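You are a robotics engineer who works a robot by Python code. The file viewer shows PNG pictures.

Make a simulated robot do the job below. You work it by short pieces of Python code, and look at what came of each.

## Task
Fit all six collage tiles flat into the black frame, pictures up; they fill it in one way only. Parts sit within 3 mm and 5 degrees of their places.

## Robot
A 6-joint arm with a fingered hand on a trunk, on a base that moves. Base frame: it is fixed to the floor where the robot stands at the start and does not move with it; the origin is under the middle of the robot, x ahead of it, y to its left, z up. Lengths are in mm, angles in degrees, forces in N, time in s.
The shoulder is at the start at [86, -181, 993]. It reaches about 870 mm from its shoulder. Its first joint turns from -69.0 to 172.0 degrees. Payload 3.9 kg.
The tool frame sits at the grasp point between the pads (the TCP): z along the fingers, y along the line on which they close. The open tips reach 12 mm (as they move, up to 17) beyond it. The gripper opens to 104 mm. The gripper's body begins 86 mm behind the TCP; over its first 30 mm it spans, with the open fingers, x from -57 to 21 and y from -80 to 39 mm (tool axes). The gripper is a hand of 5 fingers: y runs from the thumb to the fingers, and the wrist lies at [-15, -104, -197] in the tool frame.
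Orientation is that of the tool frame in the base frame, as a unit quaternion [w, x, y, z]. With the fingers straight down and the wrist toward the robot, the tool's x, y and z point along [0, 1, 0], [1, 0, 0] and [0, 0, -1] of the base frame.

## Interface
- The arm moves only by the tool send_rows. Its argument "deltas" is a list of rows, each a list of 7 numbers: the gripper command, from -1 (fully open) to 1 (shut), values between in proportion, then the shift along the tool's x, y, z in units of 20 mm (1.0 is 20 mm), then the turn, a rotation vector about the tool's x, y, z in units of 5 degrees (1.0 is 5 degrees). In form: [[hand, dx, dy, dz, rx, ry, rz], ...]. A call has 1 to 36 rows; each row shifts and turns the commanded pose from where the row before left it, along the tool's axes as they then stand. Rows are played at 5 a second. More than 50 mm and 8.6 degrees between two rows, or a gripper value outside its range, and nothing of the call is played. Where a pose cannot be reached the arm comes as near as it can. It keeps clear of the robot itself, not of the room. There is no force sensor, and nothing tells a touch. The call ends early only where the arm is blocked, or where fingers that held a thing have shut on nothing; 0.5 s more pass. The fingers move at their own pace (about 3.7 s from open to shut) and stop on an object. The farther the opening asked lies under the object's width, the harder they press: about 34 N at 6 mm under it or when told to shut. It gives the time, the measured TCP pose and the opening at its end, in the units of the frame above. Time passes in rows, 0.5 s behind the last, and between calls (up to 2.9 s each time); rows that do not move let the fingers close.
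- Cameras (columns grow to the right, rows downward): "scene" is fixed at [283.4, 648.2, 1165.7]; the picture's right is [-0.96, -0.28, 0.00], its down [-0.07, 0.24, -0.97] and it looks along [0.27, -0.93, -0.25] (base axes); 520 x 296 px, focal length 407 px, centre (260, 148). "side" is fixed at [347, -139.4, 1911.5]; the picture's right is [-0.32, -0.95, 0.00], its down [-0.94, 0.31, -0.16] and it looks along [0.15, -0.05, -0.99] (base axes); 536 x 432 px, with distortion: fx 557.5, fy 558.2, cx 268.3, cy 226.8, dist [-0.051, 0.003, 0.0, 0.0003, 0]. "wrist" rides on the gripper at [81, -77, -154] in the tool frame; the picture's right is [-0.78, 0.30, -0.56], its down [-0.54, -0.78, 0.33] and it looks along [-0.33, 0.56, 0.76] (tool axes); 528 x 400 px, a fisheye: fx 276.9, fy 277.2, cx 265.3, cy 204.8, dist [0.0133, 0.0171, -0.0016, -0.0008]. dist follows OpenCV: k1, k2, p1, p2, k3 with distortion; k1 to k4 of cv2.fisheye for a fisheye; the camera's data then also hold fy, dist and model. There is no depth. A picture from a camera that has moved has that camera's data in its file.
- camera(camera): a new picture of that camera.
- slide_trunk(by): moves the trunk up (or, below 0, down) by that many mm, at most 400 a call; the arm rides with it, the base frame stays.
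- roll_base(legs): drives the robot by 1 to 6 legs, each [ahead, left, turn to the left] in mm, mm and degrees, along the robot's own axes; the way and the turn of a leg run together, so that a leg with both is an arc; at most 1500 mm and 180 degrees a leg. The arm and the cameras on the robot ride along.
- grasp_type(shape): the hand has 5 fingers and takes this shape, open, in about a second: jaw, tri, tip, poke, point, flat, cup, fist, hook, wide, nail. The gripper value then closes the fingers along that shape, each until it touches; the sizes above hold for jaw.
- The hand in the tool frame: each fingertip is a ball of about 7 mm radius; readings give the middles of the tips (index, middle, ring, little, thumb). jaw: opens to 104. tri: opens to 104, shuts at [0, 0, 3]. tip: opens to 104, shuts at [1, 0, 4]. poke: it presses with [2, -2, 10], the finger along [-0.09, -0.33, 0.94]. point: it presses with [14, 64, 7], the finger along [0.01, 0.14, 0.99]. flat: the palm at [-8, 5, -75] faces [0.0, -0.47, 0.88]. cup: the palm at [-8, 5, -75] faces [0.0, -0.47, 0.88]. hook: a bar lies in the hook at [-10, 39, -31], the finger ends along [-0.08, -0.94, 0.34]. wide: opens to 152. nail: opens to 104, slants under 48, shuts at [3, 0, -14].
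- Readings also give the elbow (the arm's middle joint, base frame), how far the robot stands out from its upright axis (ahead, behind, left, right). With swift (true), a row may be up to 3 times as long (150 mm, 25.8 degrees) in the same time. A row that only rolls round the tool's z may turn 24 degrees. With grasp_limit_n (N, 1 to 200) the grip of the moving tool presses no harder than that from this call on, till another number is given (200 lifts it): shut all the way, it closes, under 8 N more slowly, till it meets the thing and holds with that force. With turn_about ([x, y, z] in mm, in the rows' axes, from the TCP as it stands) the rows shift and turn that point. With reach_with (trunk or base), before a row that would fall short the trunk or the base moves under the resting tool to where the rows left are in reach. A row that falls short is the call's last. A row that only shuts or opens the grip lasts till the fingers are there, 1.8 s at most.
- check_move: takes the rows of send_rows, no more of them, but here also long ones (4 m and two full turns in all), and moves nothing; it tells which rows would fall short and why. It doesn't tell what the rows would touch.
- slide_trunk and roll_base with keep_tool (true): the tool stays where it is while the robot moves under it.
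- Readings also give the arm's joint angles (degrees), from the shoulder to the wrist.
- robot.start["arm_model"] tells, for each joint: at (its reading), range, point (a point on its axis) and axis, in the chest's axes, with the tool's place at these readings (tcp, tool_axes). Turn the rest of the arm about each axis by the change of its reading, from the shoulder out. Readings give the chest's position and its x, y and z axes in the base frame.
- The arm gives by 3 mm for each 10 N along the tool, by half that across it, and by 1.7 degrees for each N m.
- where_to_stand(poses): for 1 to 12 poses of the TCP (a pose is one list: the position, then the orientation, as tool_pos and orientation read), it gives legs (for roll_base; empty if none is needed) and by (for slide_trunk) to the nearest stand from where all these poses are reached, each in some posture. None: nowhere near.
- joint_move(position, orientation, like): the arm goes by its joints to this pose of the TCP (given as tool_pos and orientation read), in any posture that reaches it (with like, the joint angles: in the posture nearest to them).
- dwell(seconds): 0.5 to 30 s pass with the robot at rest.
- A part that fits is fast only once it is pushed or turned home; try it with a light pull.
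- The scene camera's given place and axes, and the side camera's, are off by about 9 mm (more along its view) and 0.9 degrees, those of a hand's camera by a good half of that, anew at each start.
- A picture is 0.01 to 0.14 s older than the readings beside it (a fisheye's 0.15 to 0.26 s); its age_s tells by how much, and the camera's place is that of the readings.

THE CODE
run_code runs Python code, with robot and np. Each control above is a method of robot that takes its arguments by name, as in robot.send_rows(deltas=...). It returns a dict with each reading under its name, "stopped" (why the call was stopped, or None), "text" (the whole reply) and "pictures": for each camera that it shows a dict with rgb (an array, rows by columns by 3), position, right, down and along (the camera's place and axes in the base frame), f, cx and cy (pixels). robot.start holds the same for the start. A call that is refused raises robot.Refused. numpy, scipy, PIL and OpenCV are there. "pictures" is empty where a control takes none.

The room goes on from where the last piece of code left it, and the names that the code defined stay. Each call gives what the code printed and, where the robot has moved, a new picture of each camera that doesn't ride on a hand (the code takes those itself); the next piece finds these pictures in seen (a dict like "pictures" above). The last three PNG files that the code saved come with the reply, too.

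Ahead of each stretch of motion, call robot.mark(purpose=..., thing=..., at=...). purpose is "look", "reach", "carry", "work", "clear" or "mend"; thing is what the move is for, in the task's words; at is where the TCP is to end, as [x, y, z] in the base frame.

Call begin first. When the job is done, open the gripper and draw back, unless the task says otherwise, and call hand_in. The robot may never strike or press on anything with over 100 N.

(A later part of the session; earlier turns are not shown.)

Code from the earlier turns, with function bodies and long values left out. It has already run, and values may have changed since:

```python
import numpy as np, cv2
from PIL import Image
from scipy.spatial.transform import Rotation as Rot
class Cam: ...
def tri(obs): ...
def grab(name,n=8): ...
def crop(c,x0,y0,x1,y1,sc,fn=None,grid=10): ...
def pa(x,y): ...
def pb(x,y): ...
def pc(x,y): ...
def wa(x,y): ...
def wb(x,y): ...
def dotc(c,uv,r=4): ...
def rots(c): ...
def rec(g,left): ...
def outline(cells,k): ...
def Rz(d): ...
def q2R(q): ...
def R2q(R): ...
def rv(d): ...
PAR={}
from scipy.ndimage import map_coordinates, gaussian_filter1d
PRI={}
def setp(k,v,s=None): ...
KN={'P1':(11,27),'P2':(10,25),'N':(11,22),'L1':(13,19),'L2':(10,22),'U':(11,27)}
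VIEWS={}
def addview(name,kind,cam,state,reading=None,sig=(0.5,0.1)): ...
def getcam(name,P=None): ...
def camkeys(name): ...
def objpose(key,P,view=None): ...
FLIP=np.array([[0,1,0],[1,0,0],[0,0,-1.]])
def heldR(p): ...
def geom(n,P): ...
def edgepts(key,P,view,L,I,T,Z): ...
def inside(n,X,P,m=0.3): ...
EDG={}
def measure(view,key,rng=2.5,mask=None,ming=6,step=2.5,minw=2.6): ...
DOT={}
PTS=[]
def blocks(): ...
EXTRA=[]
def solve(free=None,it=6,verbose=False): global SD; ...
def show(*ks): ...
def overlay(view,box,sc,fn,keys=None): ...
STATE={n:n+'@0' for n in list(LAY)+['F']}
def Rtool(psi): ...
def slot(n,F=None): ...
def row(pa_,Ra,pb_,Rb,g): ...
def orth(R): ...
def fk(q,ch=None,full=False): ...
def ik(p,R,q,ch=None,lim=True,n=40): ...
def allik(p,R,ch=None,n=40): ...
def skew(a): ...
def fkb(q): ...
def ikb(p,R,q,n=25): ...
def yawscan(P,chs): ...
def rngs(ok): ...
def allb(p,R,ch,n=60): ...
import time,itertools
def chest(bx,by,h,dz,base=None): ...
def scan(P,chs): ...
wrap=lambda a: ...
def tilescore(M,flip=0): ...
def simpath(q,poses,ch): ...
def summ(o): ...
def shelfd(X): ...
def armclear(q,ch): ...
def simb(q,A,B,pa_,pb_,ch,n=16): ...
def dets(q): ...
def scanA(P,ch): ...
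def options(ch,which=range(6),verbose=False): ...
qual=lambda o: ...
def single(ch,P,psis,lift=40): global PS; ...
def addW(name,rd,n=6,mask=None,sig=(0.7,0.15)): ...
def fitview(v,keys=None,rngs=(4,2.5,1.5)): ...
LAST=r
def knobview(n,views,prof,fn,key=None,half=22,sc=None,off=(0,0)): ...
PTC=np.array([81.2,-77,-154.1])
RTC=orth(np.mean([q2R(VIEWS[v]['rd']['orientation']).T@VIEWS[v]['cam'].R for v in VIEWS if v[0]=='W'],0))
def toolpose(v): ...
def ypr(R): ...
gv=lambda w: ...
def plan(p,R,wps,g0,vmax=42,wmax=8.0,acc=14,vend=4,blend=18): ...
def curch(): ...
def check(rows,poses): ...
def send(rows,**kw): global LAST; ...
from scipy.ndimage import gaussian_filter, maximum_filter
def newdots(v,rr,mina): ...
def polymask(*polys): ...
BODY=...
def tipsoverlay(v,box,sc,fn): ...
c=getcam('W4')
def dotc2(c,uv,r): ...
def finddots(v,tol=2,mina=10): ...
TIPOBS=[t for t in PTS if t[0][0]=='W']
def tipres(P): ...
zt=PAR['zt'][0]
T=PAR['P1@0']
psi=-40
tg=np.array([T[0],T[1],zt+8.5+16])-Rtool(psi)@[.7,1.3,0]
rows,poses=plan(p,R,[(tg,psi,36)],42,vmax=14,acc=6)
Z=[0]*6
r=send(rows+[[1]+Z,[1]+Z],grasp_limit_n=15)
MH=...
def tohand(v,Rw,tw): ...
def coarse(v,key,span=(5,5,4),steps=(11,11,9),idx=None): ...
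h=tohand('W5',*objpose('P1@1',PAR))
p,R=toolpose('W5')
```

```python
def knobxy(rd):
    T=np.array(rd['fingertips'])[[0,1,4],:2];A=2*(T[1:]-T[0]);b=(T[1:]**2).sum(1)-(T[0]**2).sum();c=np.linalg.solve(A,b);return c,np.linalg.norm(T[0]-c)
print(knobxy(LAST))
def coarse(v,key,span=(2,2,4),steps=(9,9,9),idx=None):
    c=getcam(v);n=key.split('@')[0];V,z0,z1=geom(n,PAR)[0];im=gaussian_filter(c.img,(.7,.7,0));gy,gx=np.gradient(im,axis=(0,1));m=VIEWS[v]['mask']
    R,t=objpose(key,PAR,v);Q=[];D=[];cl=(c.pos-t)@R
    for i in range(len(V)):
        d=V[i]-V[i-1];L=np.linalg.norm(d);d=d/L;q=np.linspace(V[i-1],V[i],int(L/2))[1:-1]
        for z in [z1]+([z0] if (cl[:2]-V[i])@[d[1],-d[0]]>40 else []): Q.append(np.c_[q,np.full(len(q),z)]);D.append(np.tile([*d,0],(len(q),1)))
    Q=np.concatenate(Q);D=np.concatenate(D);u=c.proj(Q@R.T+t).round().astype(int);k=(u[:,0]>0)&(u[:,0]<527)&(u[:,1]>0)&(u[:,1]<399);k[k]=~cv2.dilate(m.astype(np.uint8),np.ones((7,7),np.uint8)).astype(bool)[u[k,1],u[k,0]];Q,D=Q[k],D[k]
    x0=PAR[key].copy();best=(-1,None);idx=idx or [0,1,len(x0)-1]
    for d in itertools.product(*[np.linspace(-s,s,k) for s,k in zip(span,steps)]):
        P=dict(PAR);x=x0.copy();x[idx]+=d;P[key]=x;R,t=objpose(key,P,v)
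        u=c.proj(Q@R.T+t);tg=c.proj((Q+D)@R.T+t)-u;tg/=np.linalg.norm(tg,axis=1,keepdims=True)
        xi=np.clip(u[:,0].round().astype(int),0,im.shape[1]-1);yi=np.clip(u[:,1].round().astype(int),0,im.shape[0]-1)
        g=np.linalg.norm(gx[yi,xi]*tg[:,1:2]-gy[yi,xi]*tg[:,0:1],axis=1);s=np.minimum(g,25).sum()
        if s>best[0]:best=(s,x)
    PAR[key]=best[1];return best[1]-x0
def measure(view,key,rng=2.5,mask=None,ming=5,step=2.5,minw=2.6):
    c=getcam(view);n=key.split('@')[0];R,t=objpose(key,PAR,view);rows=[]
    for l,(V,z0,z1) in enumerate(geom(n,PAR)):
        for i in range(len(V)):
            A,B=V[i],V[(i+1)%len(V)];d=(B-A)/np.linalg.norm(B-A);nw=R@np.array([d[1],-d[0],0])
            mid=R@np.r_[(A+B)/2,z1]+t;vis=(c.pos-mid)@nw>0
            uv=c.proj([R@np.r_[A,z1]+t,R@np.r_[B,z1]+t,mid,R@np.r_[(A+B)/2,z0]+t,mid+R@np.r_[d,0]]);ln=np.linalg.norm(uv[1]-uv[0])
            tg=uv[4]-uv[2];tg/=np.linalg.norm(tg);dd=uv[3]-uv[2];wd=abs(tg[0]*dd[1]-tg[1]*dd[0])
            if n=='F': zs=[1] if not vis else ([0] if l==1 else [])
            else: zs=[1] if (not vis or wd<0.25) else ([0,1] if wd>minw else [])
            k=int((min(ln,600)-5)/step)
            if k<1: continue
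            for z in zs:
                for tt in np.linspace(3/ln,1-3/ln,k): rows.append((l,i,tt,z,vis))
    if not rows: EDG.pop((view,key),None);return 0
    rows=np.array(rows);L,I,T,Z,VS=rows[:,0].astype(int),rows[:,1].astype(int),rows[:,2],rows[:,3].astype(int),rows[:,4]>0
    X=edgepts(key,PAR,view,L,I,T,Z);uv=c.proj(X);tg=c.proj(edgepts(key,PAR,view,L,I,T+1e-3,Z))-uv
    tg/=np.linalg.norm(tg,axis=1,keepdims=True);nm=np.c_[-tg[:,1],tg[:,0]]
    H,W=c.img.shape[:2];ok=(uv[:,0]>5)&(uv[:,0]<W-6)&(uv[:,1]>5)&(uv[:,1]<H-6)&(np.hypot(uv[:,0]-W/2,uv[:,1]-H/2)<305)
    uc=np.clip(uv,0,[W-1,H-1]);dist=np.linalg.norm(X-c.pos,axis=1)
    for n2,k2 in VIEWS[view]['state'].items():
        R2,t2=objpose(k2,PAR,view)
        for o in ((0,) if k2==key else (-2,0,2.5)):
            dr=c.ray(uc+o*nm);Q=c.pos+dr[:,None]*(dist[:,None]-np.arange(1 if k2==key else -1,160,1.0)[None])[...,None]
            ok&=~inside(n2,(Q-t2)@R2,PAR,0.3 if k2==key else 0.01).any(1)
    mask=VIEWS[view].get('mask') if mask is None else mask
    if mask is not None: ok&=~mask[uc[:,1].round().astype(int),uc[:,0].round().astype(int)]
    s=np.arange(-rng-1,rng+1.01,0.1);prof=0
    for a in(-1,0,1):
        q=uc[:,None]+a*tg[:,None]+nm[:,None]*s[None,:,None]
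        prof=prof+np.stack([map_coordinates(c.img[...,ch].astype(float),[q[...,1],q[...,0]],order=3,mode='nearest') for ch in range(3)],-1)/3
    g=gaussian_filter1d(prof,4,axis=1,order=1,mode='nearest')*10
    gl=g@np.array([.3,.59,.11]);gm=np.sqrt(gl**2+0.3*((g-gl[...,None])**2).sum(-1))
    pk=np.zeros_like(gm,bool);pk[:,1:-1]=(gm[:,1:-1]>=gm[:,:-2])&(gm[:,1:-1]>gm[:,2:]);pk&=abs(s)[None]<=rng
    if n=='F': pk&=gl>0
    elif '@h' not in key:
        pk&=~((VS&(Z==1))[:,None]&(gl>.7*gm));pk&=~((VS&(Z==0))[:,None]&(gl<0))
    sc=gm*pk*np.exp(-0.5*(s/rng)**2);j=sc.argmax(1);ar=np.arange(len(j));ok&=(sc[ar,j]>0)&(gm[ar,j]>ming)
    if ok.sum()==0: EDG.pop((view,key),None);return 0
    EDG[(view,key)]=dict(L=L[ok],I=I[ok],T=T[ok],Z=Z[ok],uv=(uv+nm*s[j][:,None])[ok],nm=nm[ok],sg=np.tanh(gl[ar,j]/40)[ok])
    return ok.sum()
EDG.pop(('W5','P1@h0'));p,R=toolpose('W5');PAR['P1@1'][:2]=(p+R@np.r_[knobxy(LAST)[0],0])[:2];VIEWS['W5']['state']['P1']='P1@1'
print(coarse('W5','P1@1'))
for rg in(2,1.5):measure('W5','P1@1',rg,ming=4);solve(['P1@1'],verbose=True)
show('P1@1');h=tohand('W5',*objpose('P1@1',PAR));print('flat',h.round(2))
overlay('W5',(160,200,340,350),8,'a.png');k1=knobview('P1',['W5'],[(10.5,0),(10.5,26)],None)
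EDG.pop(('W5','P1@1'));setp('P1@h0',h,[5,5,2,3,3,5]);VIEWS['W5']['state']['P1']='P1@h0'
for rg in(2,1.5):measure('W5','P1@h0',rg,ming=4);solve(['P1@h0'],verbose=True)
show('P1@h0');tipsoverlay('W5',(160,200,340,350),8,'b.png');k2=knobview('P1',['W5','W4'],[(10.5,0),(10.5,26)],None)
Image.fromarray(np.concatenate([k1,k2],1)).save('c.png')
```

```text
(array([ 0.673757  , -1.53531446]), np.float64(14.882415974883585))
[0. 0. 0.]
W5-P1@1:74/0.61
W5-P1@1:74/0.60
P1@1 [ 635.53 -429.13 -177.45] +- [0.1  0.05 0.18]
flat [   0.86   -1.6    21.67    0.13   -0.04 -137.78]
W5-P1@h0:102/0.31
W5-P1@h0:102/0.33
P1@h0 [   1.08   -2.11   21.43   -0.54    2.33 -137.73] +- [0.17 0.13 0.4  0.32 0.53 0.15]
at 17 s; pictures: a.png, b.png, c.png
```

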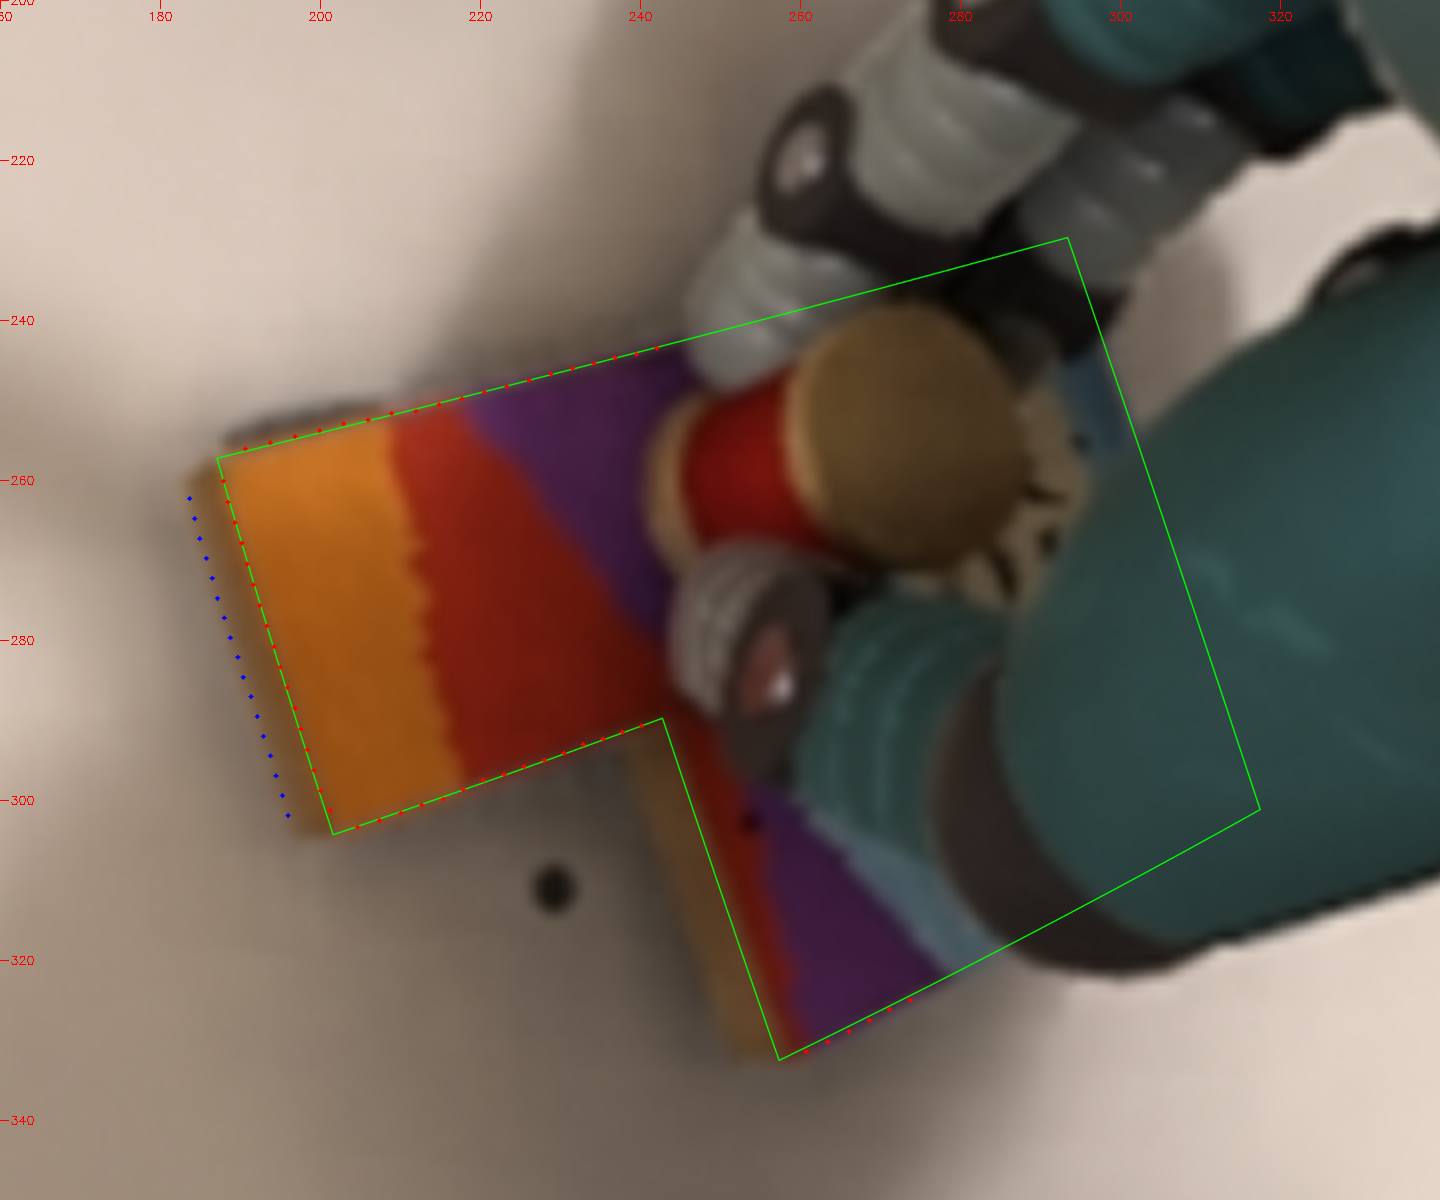

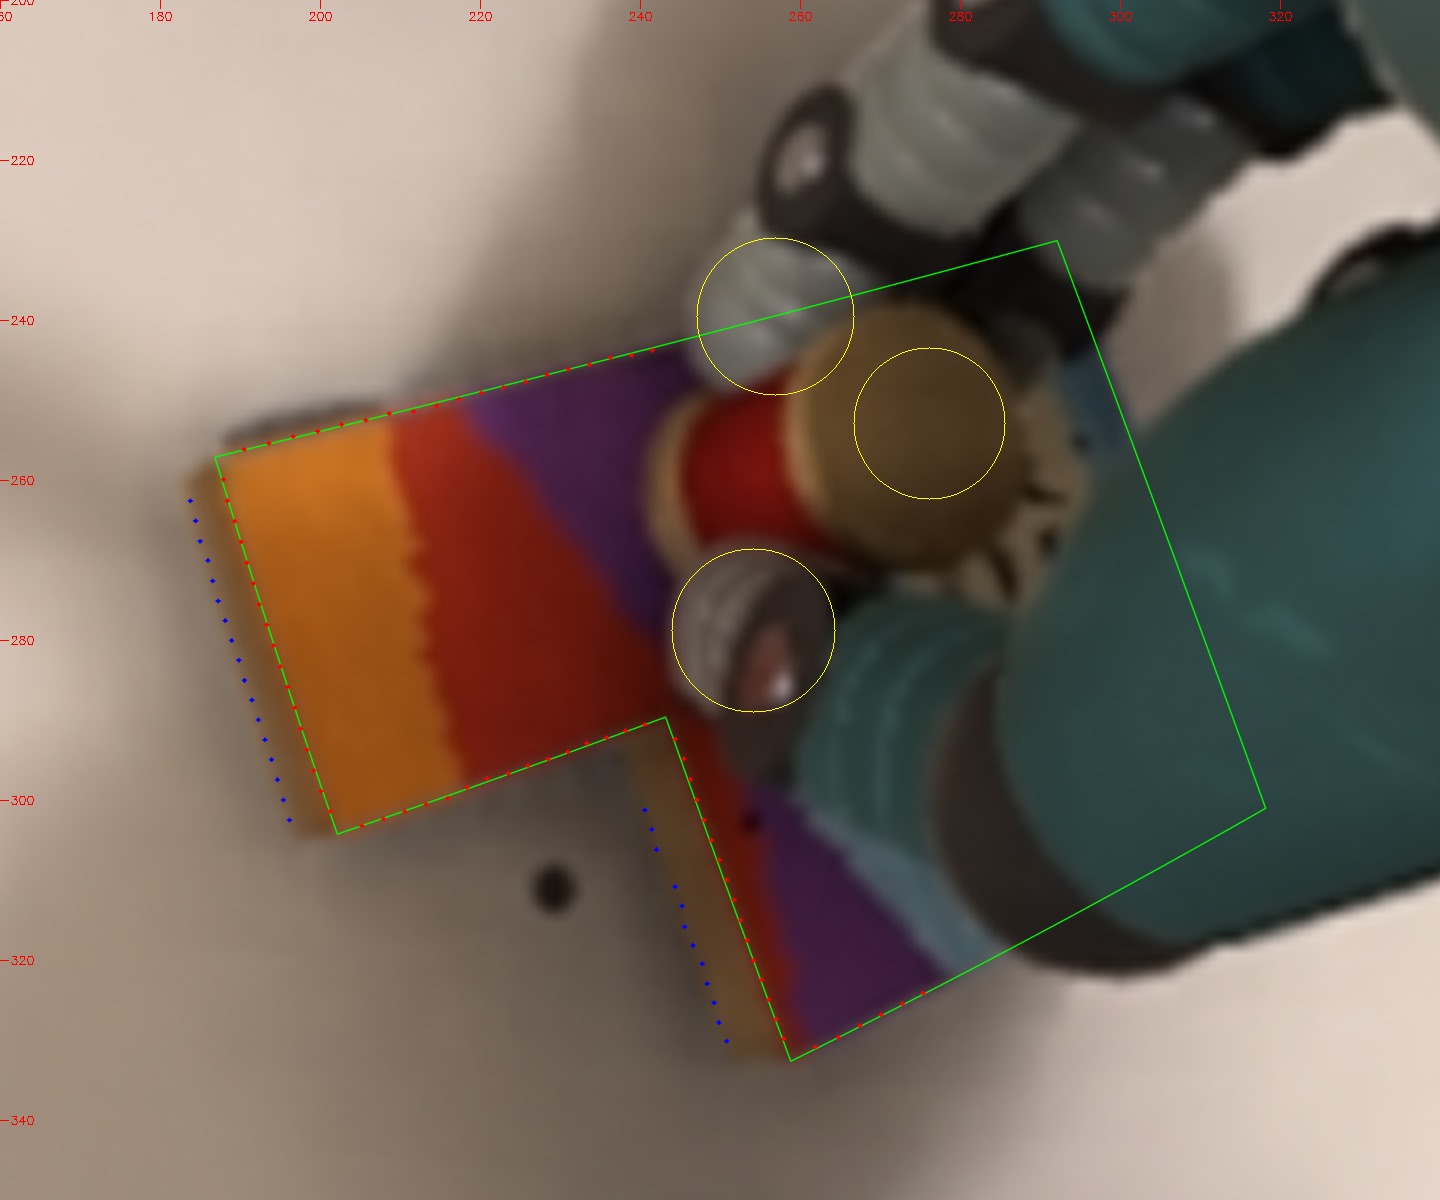

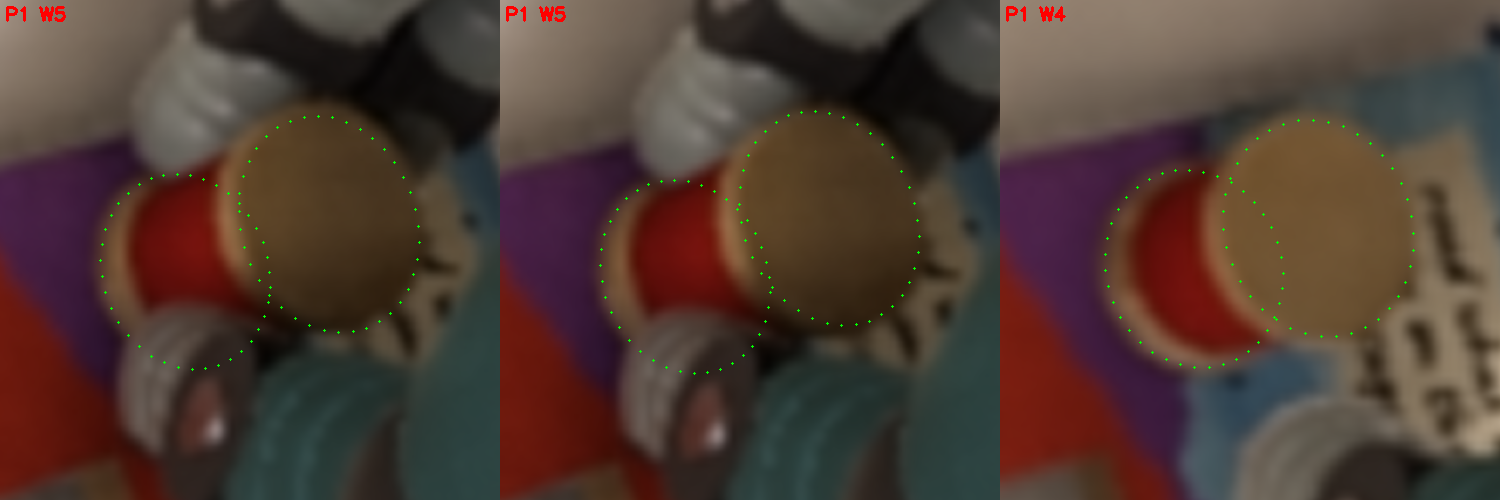

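```python
def visgrid(v,key,X):
    c=getcam(v);R,t=objpose(key,PAR,v);Xw=X@R.T+t;u=c.proj(Xw);H,W=c.img.shape[:2]
    ok=(u[:,0]>4)&(u[:,0]<W-5)&(u[:,1]>4)&(u[:,1]<H-5);ui=np.clip(u,0,[W-1,H-1]).round().astype(int)
    if VIEWS[v].get('mask') is not None: ok&=~VIEWS[v]['mask'][ui[:,1],ui[:,0]]
    dr=c.pos-Xw;dr/=np.linalg.norm(dr,axis=1,keepdims=True);Q=Xw[:,None]+dr[:,None]*np.arange(1.3,70,1.5)[None,:,None]
    for n2,k2 in VIEWS[v]['state'].items():
        R2,t2=objpose(k2,PAR,v)
        if np.linalg.norm(t2-t)<250: ok&=~inside(n2,(Q-t2)@R2,PAR).any(1)
    return ok
def photoblock(vt,v,n,sig=0.06):
    kt=VIEWS[vt]['state'][n];key=VIEWS[v]['state'][n];V=geom(n,PAR)[0][0];stp=.8
    gx,gy=np.meshgrid(np.arange(V[:,0].min(),V[:,0].max(),stp),np.arange(V[:,1].min(),V[:,1].max(),stp));X=np.c_[gx.ravel(),gy.ravel(),np.full(gx.size,PAR['th'][0])]
    ok=inside(n,X*[1,1,0]+[0,0,4],PAR,2.2);ok[ok]=visgrid(vt,kt,X[ok])&visgrid(v,key,X[ok]);X=X[ok];m=ok.reshape(gx.shape)
    ct=getcam(vt);R,t=objpose(kt,PAR,vt);ut=ct.proj(X@R.T+t);dt=np.linalg.norm(ct.pos-t);c=getcam(v);dv=np.linalg.norm(c.pos-objpose(key,PAR,v)[1])
    bl=lambda d:np.sqrt(max((1.1*max(dt,dv)/d)**2-.8,.2))
    Lt=np.log(gaussian_filter(ct.img,(bl(dt),bl(dt),0))+12);Lv=np.log(gaussian_filter(c.img,(bl(dv),bl(dv),0))+12)
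    samp=lambda L,u:np.stack([map_coordinates(L[...,k],[u[:,1],u[:,0]],order=1,output=float) for k in range(3)],-1)
    A=samp(Lt,ut);wn=gaussian_filter(m.astype(float),3.5)[m][:,None]
    def f(P):
        R,t=objpose(key,P,v);D=samp(Lv,getcam(v,P).proj(X@R.T+t))-A;G=np.zeros(m.shape+(3,));G[m]=D
        D=D-gaussian_filter(G,(3.5,3.5,0))[m]/wn;mu=D.mean(1,keepdims=True);return (D-.4*mu).ravel()/sig
    return ([key],f,True,('photo',v,key))
PROF={'P1':[(10.5,23),(10.5,26)],'U':[(10.5,23),(10.5,26)]}
def knobcloud(n):
    a=np.linspace(0,2*np.pi,120,endpoint=False);return np.concatenate([np.c_[r_*np.cos(a),r_*np.sin(a),np.full(120,z)] for r_,z in PROF[n]])
KED={}
def knobblock(v,n,rng=2.5,angs=None,sig=.35):
    key=VIEWS[v]['state'][n];c=getcam(v);R,t=objpose(key,PAR,v);X=knobcloud(n)+[0,0,PAR['th'][0]];u=c.proj(X@R.T+t)
    up=c.proj([R@[0,0,30]+t])[0]-c.proj([R@[0,0,10]+t])[0];a=np.arctan2(up[1],up[0])+np.radians(np.linspace(-95,95,24) if angs is None else angs)
    nm=np.c_[np.cos(a),np.sin(a)];j=(u@nm.T).argmax(0);u0=u[j];s=np.arange(-rng-1,rng+1.01,.1);q=u0[:,None]+nm[:,None]*s[None,:,None]
    prof=np.stack([map_coordinates(c.img[...,k].astype(float),[q[...,1],q[...,0]],order=3) for k in range(3)],-1)
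    gm=np.linalg.norm(gaussian_filter1d(prof,4,axis=1,order=1,mode='nearest')*10,axis=-1);pk=np.zeros_like(gm,bool);pk[:,1:-1]=(gm[:,1:-1]>=gm[:,:-2])&(gm[:,1:-1]>gm[:,2:])
    sc=gm*pk*(abs(s)<=rng)*np.exp(-.5*(s/rng)**2);k=sc.argmax(1);ok=sc.max(1)>5;U=(u0+nm*s[k][:,None])[ok];nm=nm[ok];Xs=X[j][ok];KED[v]=U
    def f(P):
        R,t=objpose(key,P,v);return ((getcam(v,P).proj(Xs@R.T+t)-U)*nm).sum(1)/sig
    return ([key],f,True,('knob',v,key))
def fitheld(v,n,vt,knob=True,rngs=(2.5,1.5,1.5),photo=True):
    key=VIEWS[v]['state'][n];base=list(EXTRA)
    for i,rg in enumerate(rngs):
        measure(v,key,rg,ming=4);EXTRA[:]=base+([photoblock(vt,v,n)] if photo else [])+([knobblock(v,n,rg)] if knob and n in PROF else [])
        solve([key],verbose=i==len(rngs)-1)
    EXTRA[:]=base;show(key)
for v in('W2','W3','W4'):print(v,(knobblock(v,'P1')[1](PAR)*.35).round(1))
fitheld('W5','P1','W4',knob=False);fitheld('W5','P1','W4',photo=False);fitheld('W5','P1','W4')
print((knobblock('W5','P1')[1](PAR)*.35).round(1))
overlay('W5',(160,200,340,350),8,'b.png')
```

```text
W2 [-0.5 -0.4 -0.4 -0.4 -0.4 -0.4 -0.3 -0.3 -0.3 -0.2 -0.3 -0.4 -0.2 -0.2 -0.2 -0.3 -0.3  0.1  0.2  0.1  0.   0.  -0.2  0.5]
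W3 [-0.2 -1.7 -1.8 -1.7 -1.7 -0.1 -0.3 -0.6 -0.5 -0.6 -0.7 -0.6 -0.2  0.1 -0.2 -0.4 -0.6 -1.  -0.7 -0.7 -0.5 -0.4 -2.  -0.8]
W4 [-0.7 -1.  -0.9 -0.7 -0.7 -0.6 -0.8 -0.8 -0.7 -0.7 -0.9 -1.7 -0.3 -2.3 -0.2 -0.9 -1.2 -1.7 -0.5 -0.4 -0.7 -0.3  0.3 -0.1]
W5-P1@h0:102/0.47 photo-W5-P1@h0:5016/0.14
P1@h0 [   1.1    -2.07   21.     -0.67    1.71 -137.72] +- [0.14 0.1  0.22 0.23 0.25 0.12]
W5-P1@h0:102/0.56 knob-W5-P1@h0:22/1.59
P1@h0 [   1.62   -2.3    19.95    0.01    1.68 -137.63] +- [0.15 0.12 0.21 0.3  0.33 0.15]
W5-P1@h0:102/0.50 photo-W5-P1@h0:5010/0.14 knob-W5-P1@h0:21/2.51
P1@h0 [   1.44   -2.28   20.38   -0.3     1.73 -137.63] +- [0.13 0.09 0.18 0.21 0.22 0.12]
[-0.5 -0.6 -0.3 -0.4 -0.7 -0.8 -0.9 -0.7 -0.7 -0.5 -0.5 -0.4 -0.1 -0.6 -0.8 -1.8 -0.7 -0.7 -0.4 -0.2 -0.5 -1. ]
at 17 s; pictures: b.png
```

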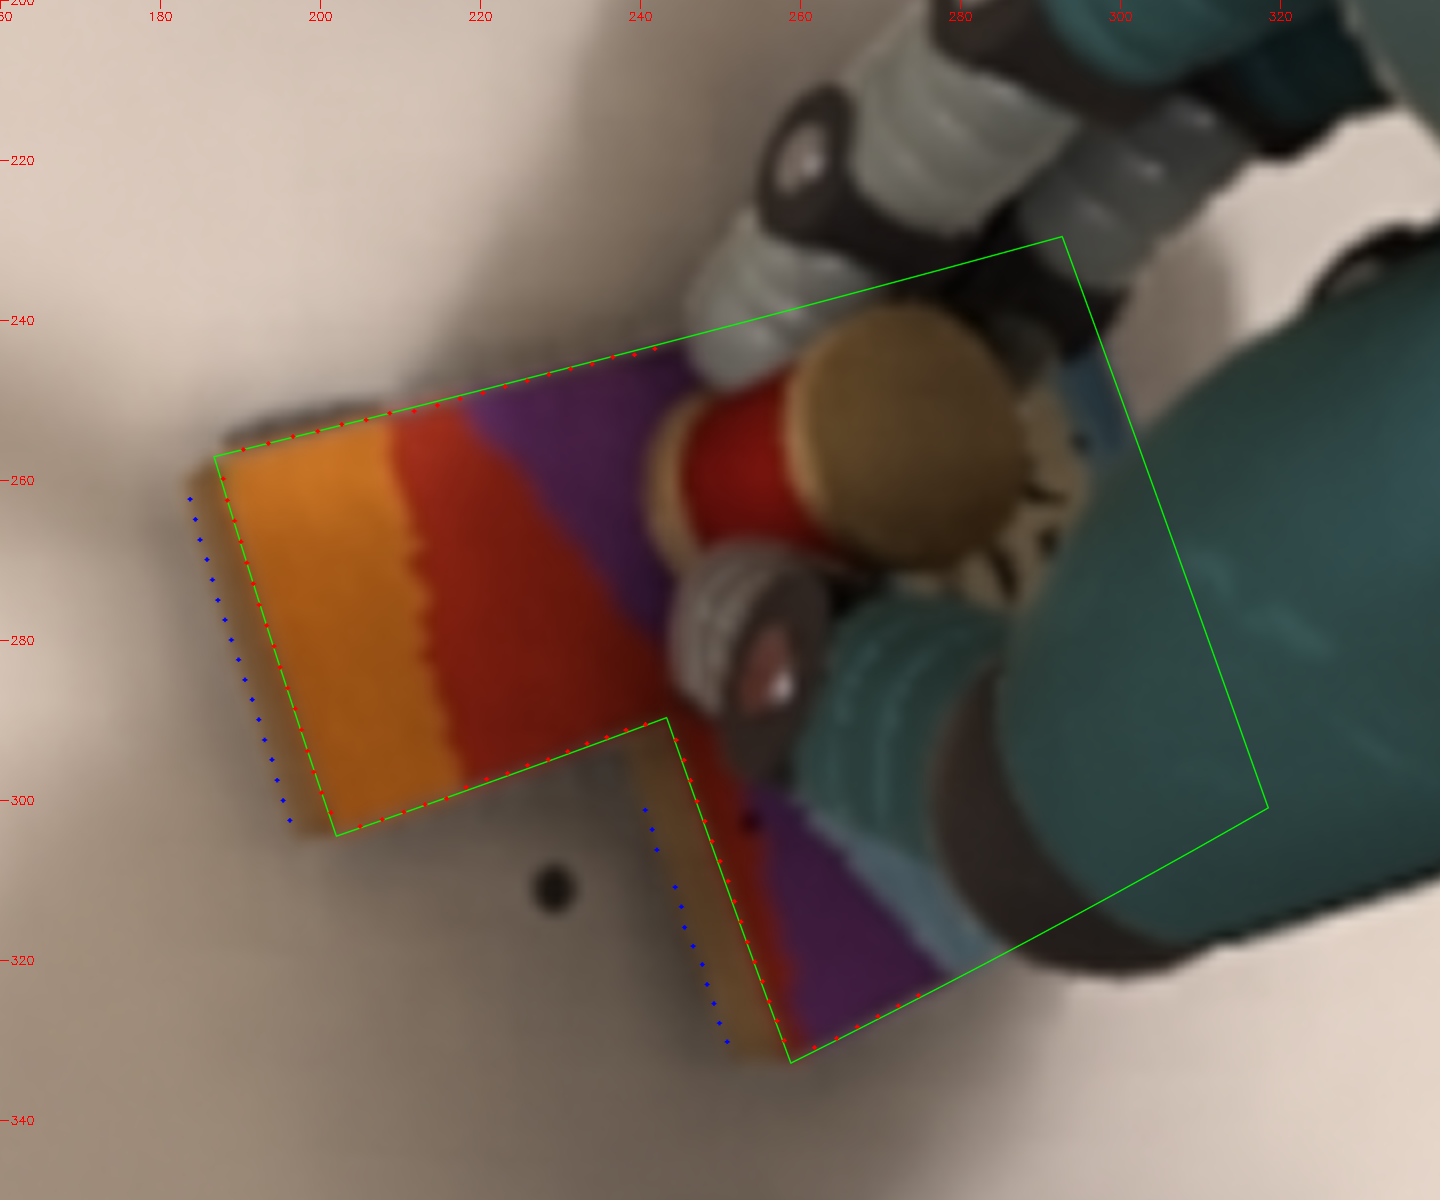

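```python
PROF['P1']=PROF['U']=[(11,23),(11,26)];KN['P1']=KN['U']=(11,26)
photoblock.__defaults__=(0.03,)
fitheld('W5','P1','W4')
def toolfor(hk,xy,z,theta,near):
    h=PAR[hk];Rt=Rz(theta)@heldR(h).T;pt=np.array([xy[0],xy[1],z])-Rt@h[:3];psi=near+wrap(ypr(Rt)[0]-near)
    return pt,psi,np.degrees(Rot.from_matrix(Rt@FLIP.T@Rz(-psi)).as_rotvec())
def fxy(n,da=0,db=0):
    s=slot(n);return s[:2]+(Rz(s[2])@[da,db,0])[:2]
zt=PAR['zt'][0];p,R=toolpose('W5')
pt,psi,tl=toolfor('P1@h0',fxy('P1',2,-2),zt+21,slot('P1')[2],35);print(pt,psi,tl)
rows,poses=plan(p,R,[(p+[0,0,48],-40,0),(pt+[0,0,30],psi,0,tl),(pt,psi,0,tl)],0,vmax=36,acc=10)
check(rows,poses);print([ (x[0]-p).round() for x in poses[:6]])
robot.mark(purpose='carry',thing='collage tile with the red spool',at=(pt-[0,0,14]).tolist())
r=send(rows)
setp('P1@h1',PAR['P1@h0'],[2,2,1,2,2,3]);STATE['P1']='P1@h1'
addW('W6',r,mask=MH,sig=(.9,.2));fitview('W6',['F@0'],(4,2));fitview('W6',[k for k in STATE.values() if '@h' not in k],(2,1.5));fitheld('W6','P1','W4');show('vW6')
overlay('W6',(0,0,528,400),3,'a.png');overlay('W6',(140,170,360,380),6,'b.png')
```

```text
W5-P1@h0:102/0.49 photo-W5-P1@h0:4935/0.28 knob-W5-P1@h0:23/0.90
P1@h0 [   1.22   -2.15   20.71   -0.57    1.6  -137.67] +- [0.1  0.07 0.14 0.15 0.15 0.09]
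[ 535.70939061 -194.99672545  860.87341553] 34.49000000000001 [ 1.37427312 -0.99377715 -0.00042676]
14 rows {'ok': True, 'mg': 20.9, 'sg': 0.32, 'dq': 9.3, 'end': [-12.0, 4.0, 119.0, 17.0, -70.0, -19.0]} shelf 111.0 | every row is in reach
[array([0., 0., 0.]), array([-0.,  0.,  9.]), array([-0.,  0., 28.]), array([-5., 11., 48.]), array([-15.,  36.,  48.]), array([-26.,  61.,  49.])]
stopped None t 20.7 pos [536.2, -193.8, 862.1] ypr [34.21  1.41 -1.01] w 9.8 tips [[9.0, 10.8, 3.5], [-9.3, 8.7, 3.7], [1.0, -15.0, 2.5]] q [-11.9, 4.0, 0.0, 119.5, 16.5, -70.8, -18.4] [-439.0, 18.0]
["joints allow a turn about the tool's z of: [0.0, -90.0]"]
cam in tool [  80.7  -78.3 -153.7]
W6-P1@h1:107/0.49 photo-W6-P1@h1:4932/0.40 knob-W6-P1@h1:22/0.61
P1@h1 [   2.39   -2.55   20.36    2.29    2.52 -137.04] +- [0.12 0.07 0.15 0.17 0.16 0.1 ]
vW6 [-0.33 -2.    0.21  0.17  0.11 -0.12] +- [0.]
at 21 s; pictures: scene, side, a.png, b.png
```

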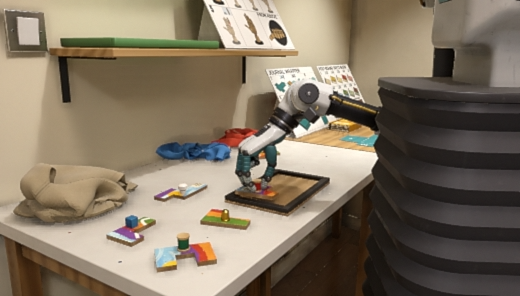

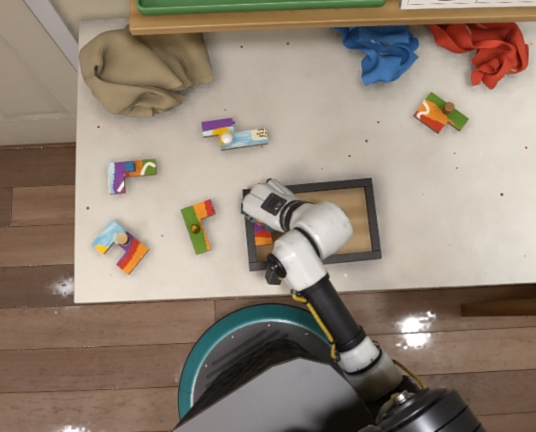

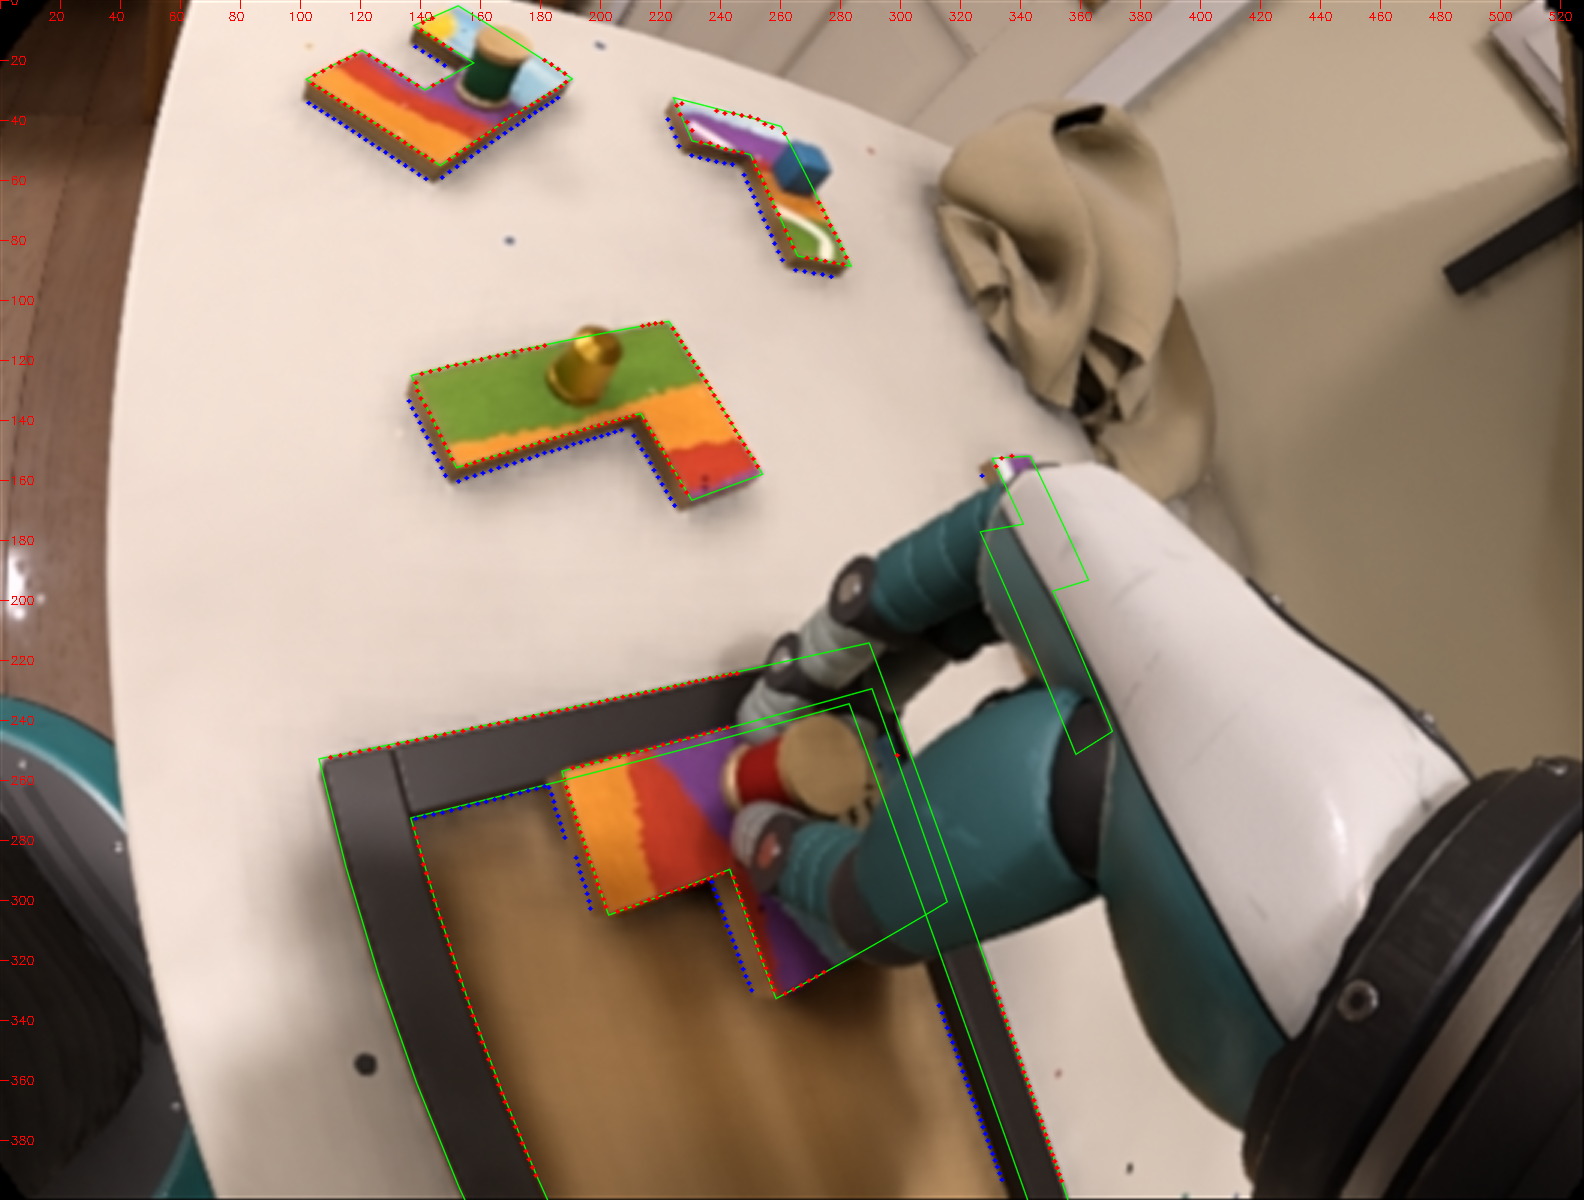

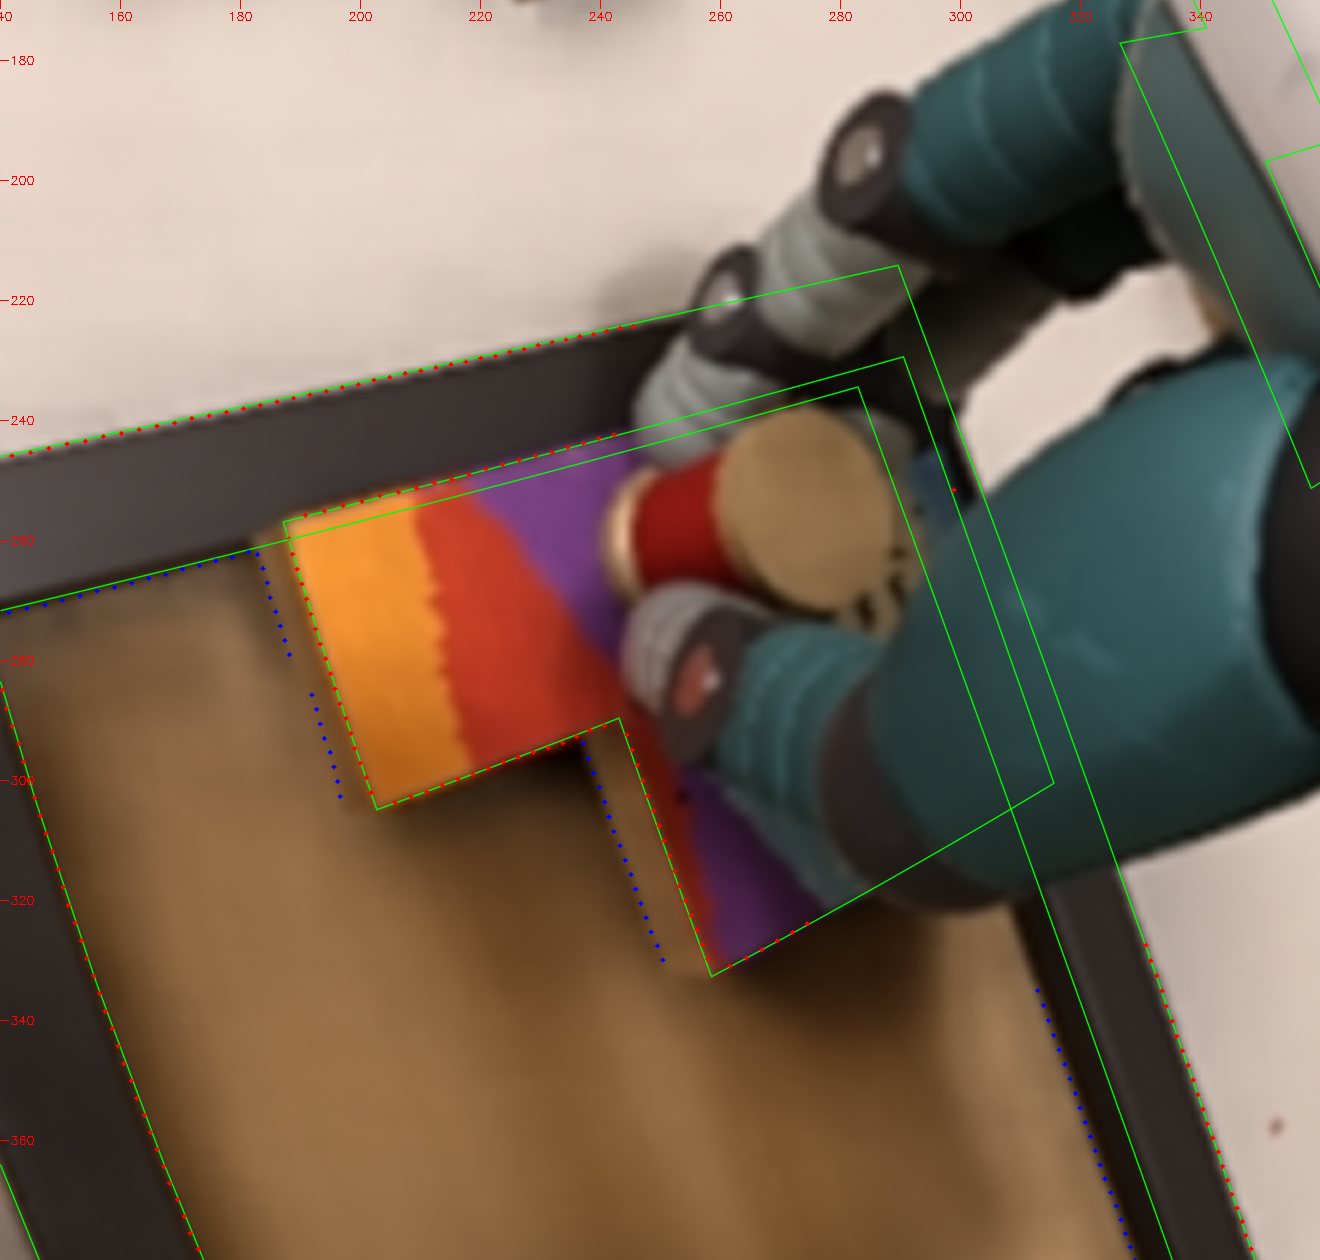

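```python
def gsolve(**k): solve([x for x in PAR if '@h' not in x],**k)
def popheld():
    return {k:EDG.pop(k) for k in list(EDG) if '@h' in k[1]}
popheld()
for v in('W2','W3','W4','W5','W6'):
    for k in VIEWS[v]['state'].values():
        if '@h' not in k: measure(v,k,1.5)
gsolve(verbose=True);show('cW','zt','cell','gap','th','Fin','Fw','Fh','biasW','biasS','vW2','vW3','vW4','vW5','vW6','F@0','N@0')
fitheld('W6','P1','W4')
def rel(v,n,key=None):
    key=key or VIEWS[v]['state'][n];R,t=objpose(key,PAR,v);F=PAR[VIEWS[v]['state']['F']];s=slot(n,F);Rf=Rz(F[2])
    M=Rf.T@R;d=Rf.T@(t-[s[0],s[1],PAR['zt'][0]+PAR['Fh'][0]]);r_=np.degrees(Rot.from_matrix(M).as_rotvec())
    print(n,key,'offset a,b,z',d.round(2),'tilt a,b, yaw',r_.round(2));return d,r_
rel('W6','P1');p,R=toolpose('W6');print(p,ypr(R),poses[-1][0])
```

```text
dot-S0:36/0.37 dot-C0:10/0.45 dot-W0:24/0.61 dot-W1:16/0.90 dot-W2:18/0.44 dot-W3:14/0.39 dot-W4:12/0.22 dot-W5:10/0.21 dot-W6:14/0.27 S0-P1@0:21/0.43 S0-P2@0:26/0.19 S0-N@0:33/0.36 S0-L1@0:20/0.48 S0-L2@0:29/0.38 S0-U@0:35/0.53 S0-F@0:245/0.30 C0-P1@0:13/0.65 C0-P2@0:5/0.40 C0-N@0:36/0.23 C0-L1@0:49/0.19 C0-L2@0:43/0.29 C0-U@0:52/0.28 C0-F@0:105/0.27 W0-P1@0:39/0.36 W0-N@0:45/0.21 W0-L1@0:8/0.77 W0-L2@0:21/0.19 W0-U@0:35/0.28 W0-F@0:231/0.27 W1-F@0:156/0.20 W1-P1@0:10/0.79 W1-P2@0:10/0.42 W1-N@0:11/0.25 W1-L1@0:5/0.54 W1-L2@0:11/0.27 W1-U@0:9/0.73 W2-F@0:312/0.51 W2-P1@0:75/0.44 W2-P2@0:65/0.47 W3-F@0:113/0.41 W3-P1@0:69/0.36 W3-P2@0:17/0.68 W3-N@0:14/0.62 W4-P1@0:109/0.32 W4-F@0:7/0.50 W4-N@0:21/0.48 W5-F@0:5/0.39 W6-F@0:162/0.54 W6-L1@0:71/0.39 W6-L2@0:131/0.27 W6-U@0:107/0.19 W6-N@0:4/0.72 pts-C0:4/0.80 tips:10/0.77
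cW [-0.14 -1.3   0.16  0.07  0.25  0.62] +- [0.46 0.49 0.99 0.1  0.08 0.11]
zt [818.42] +- [0.95]
cell [32.01] +- [0.06]
gap [0.36] +- [0.04]
th [8.87] +- [0.08]
Fin [112.17  64.16] +- [0.16 0.1 ]
Fw [16.25] +- [0.07]
Fh [ 7.53 15.97] +- [0.14 0.13]
biasW [-0.24] +- [0.03]
biasS [-0.11] +- [0.03]
vW2 [-0.54  1.46  0.78 -0.    0.01  0.02] +- [0.49 0.52 0.45 0.08 0.08 0.08]
vW3 [ 0.66 -0.2   0.44  0.02 -0.04 -0.08] +- [0.5  0.53 0.43 0.09 0.09 0.08]
vW4 [-0.24 -1.79 -2.4  -0.08  0.13  0.46] +- [0.5  0.49 0.45 0.09 0.1  0.08]
vW5 [0.42 0.48 0.63 0.07 0.03 0.06] +- [0.54 0.51 0.47 0.1  0.12 0.08]
vW6 [-0.01 -0.97 -0.4   0.13  0.08 -0.12] +- [0.57 0.65 0.55 0.08 0.08 0.08]
F@0 [ 498.9  -284.19 -103.2 ] +- [0.6  0.65 0.12]
N@0 [ 712.15 -181.09   79.72] +- [0.86 0.89 0.2 ]
W6-P1@h1:107/0.39 photo-W6-P1@h1:4911/0.41 knob-W6-P1@h1:22/0.64
P1@h1 [   1.84   -1.7    21.31    2.27    2.49 -137.01] +- [0.12 0.07 0.15 0.17 0.16 0.1 ]
P1 P1@h1 offset a,b,z [-0.8  -2.73 15.39] tilt a,b, yaw [-2.53  1.31  0.52]
[ 535.93699963 -194.01878552  862.67093633] [34.29  1.37 -1.16] [ 535.70939061 -194.99672545  860.87341553]
at 21 s; pictures: none, as the robot has not moved
```

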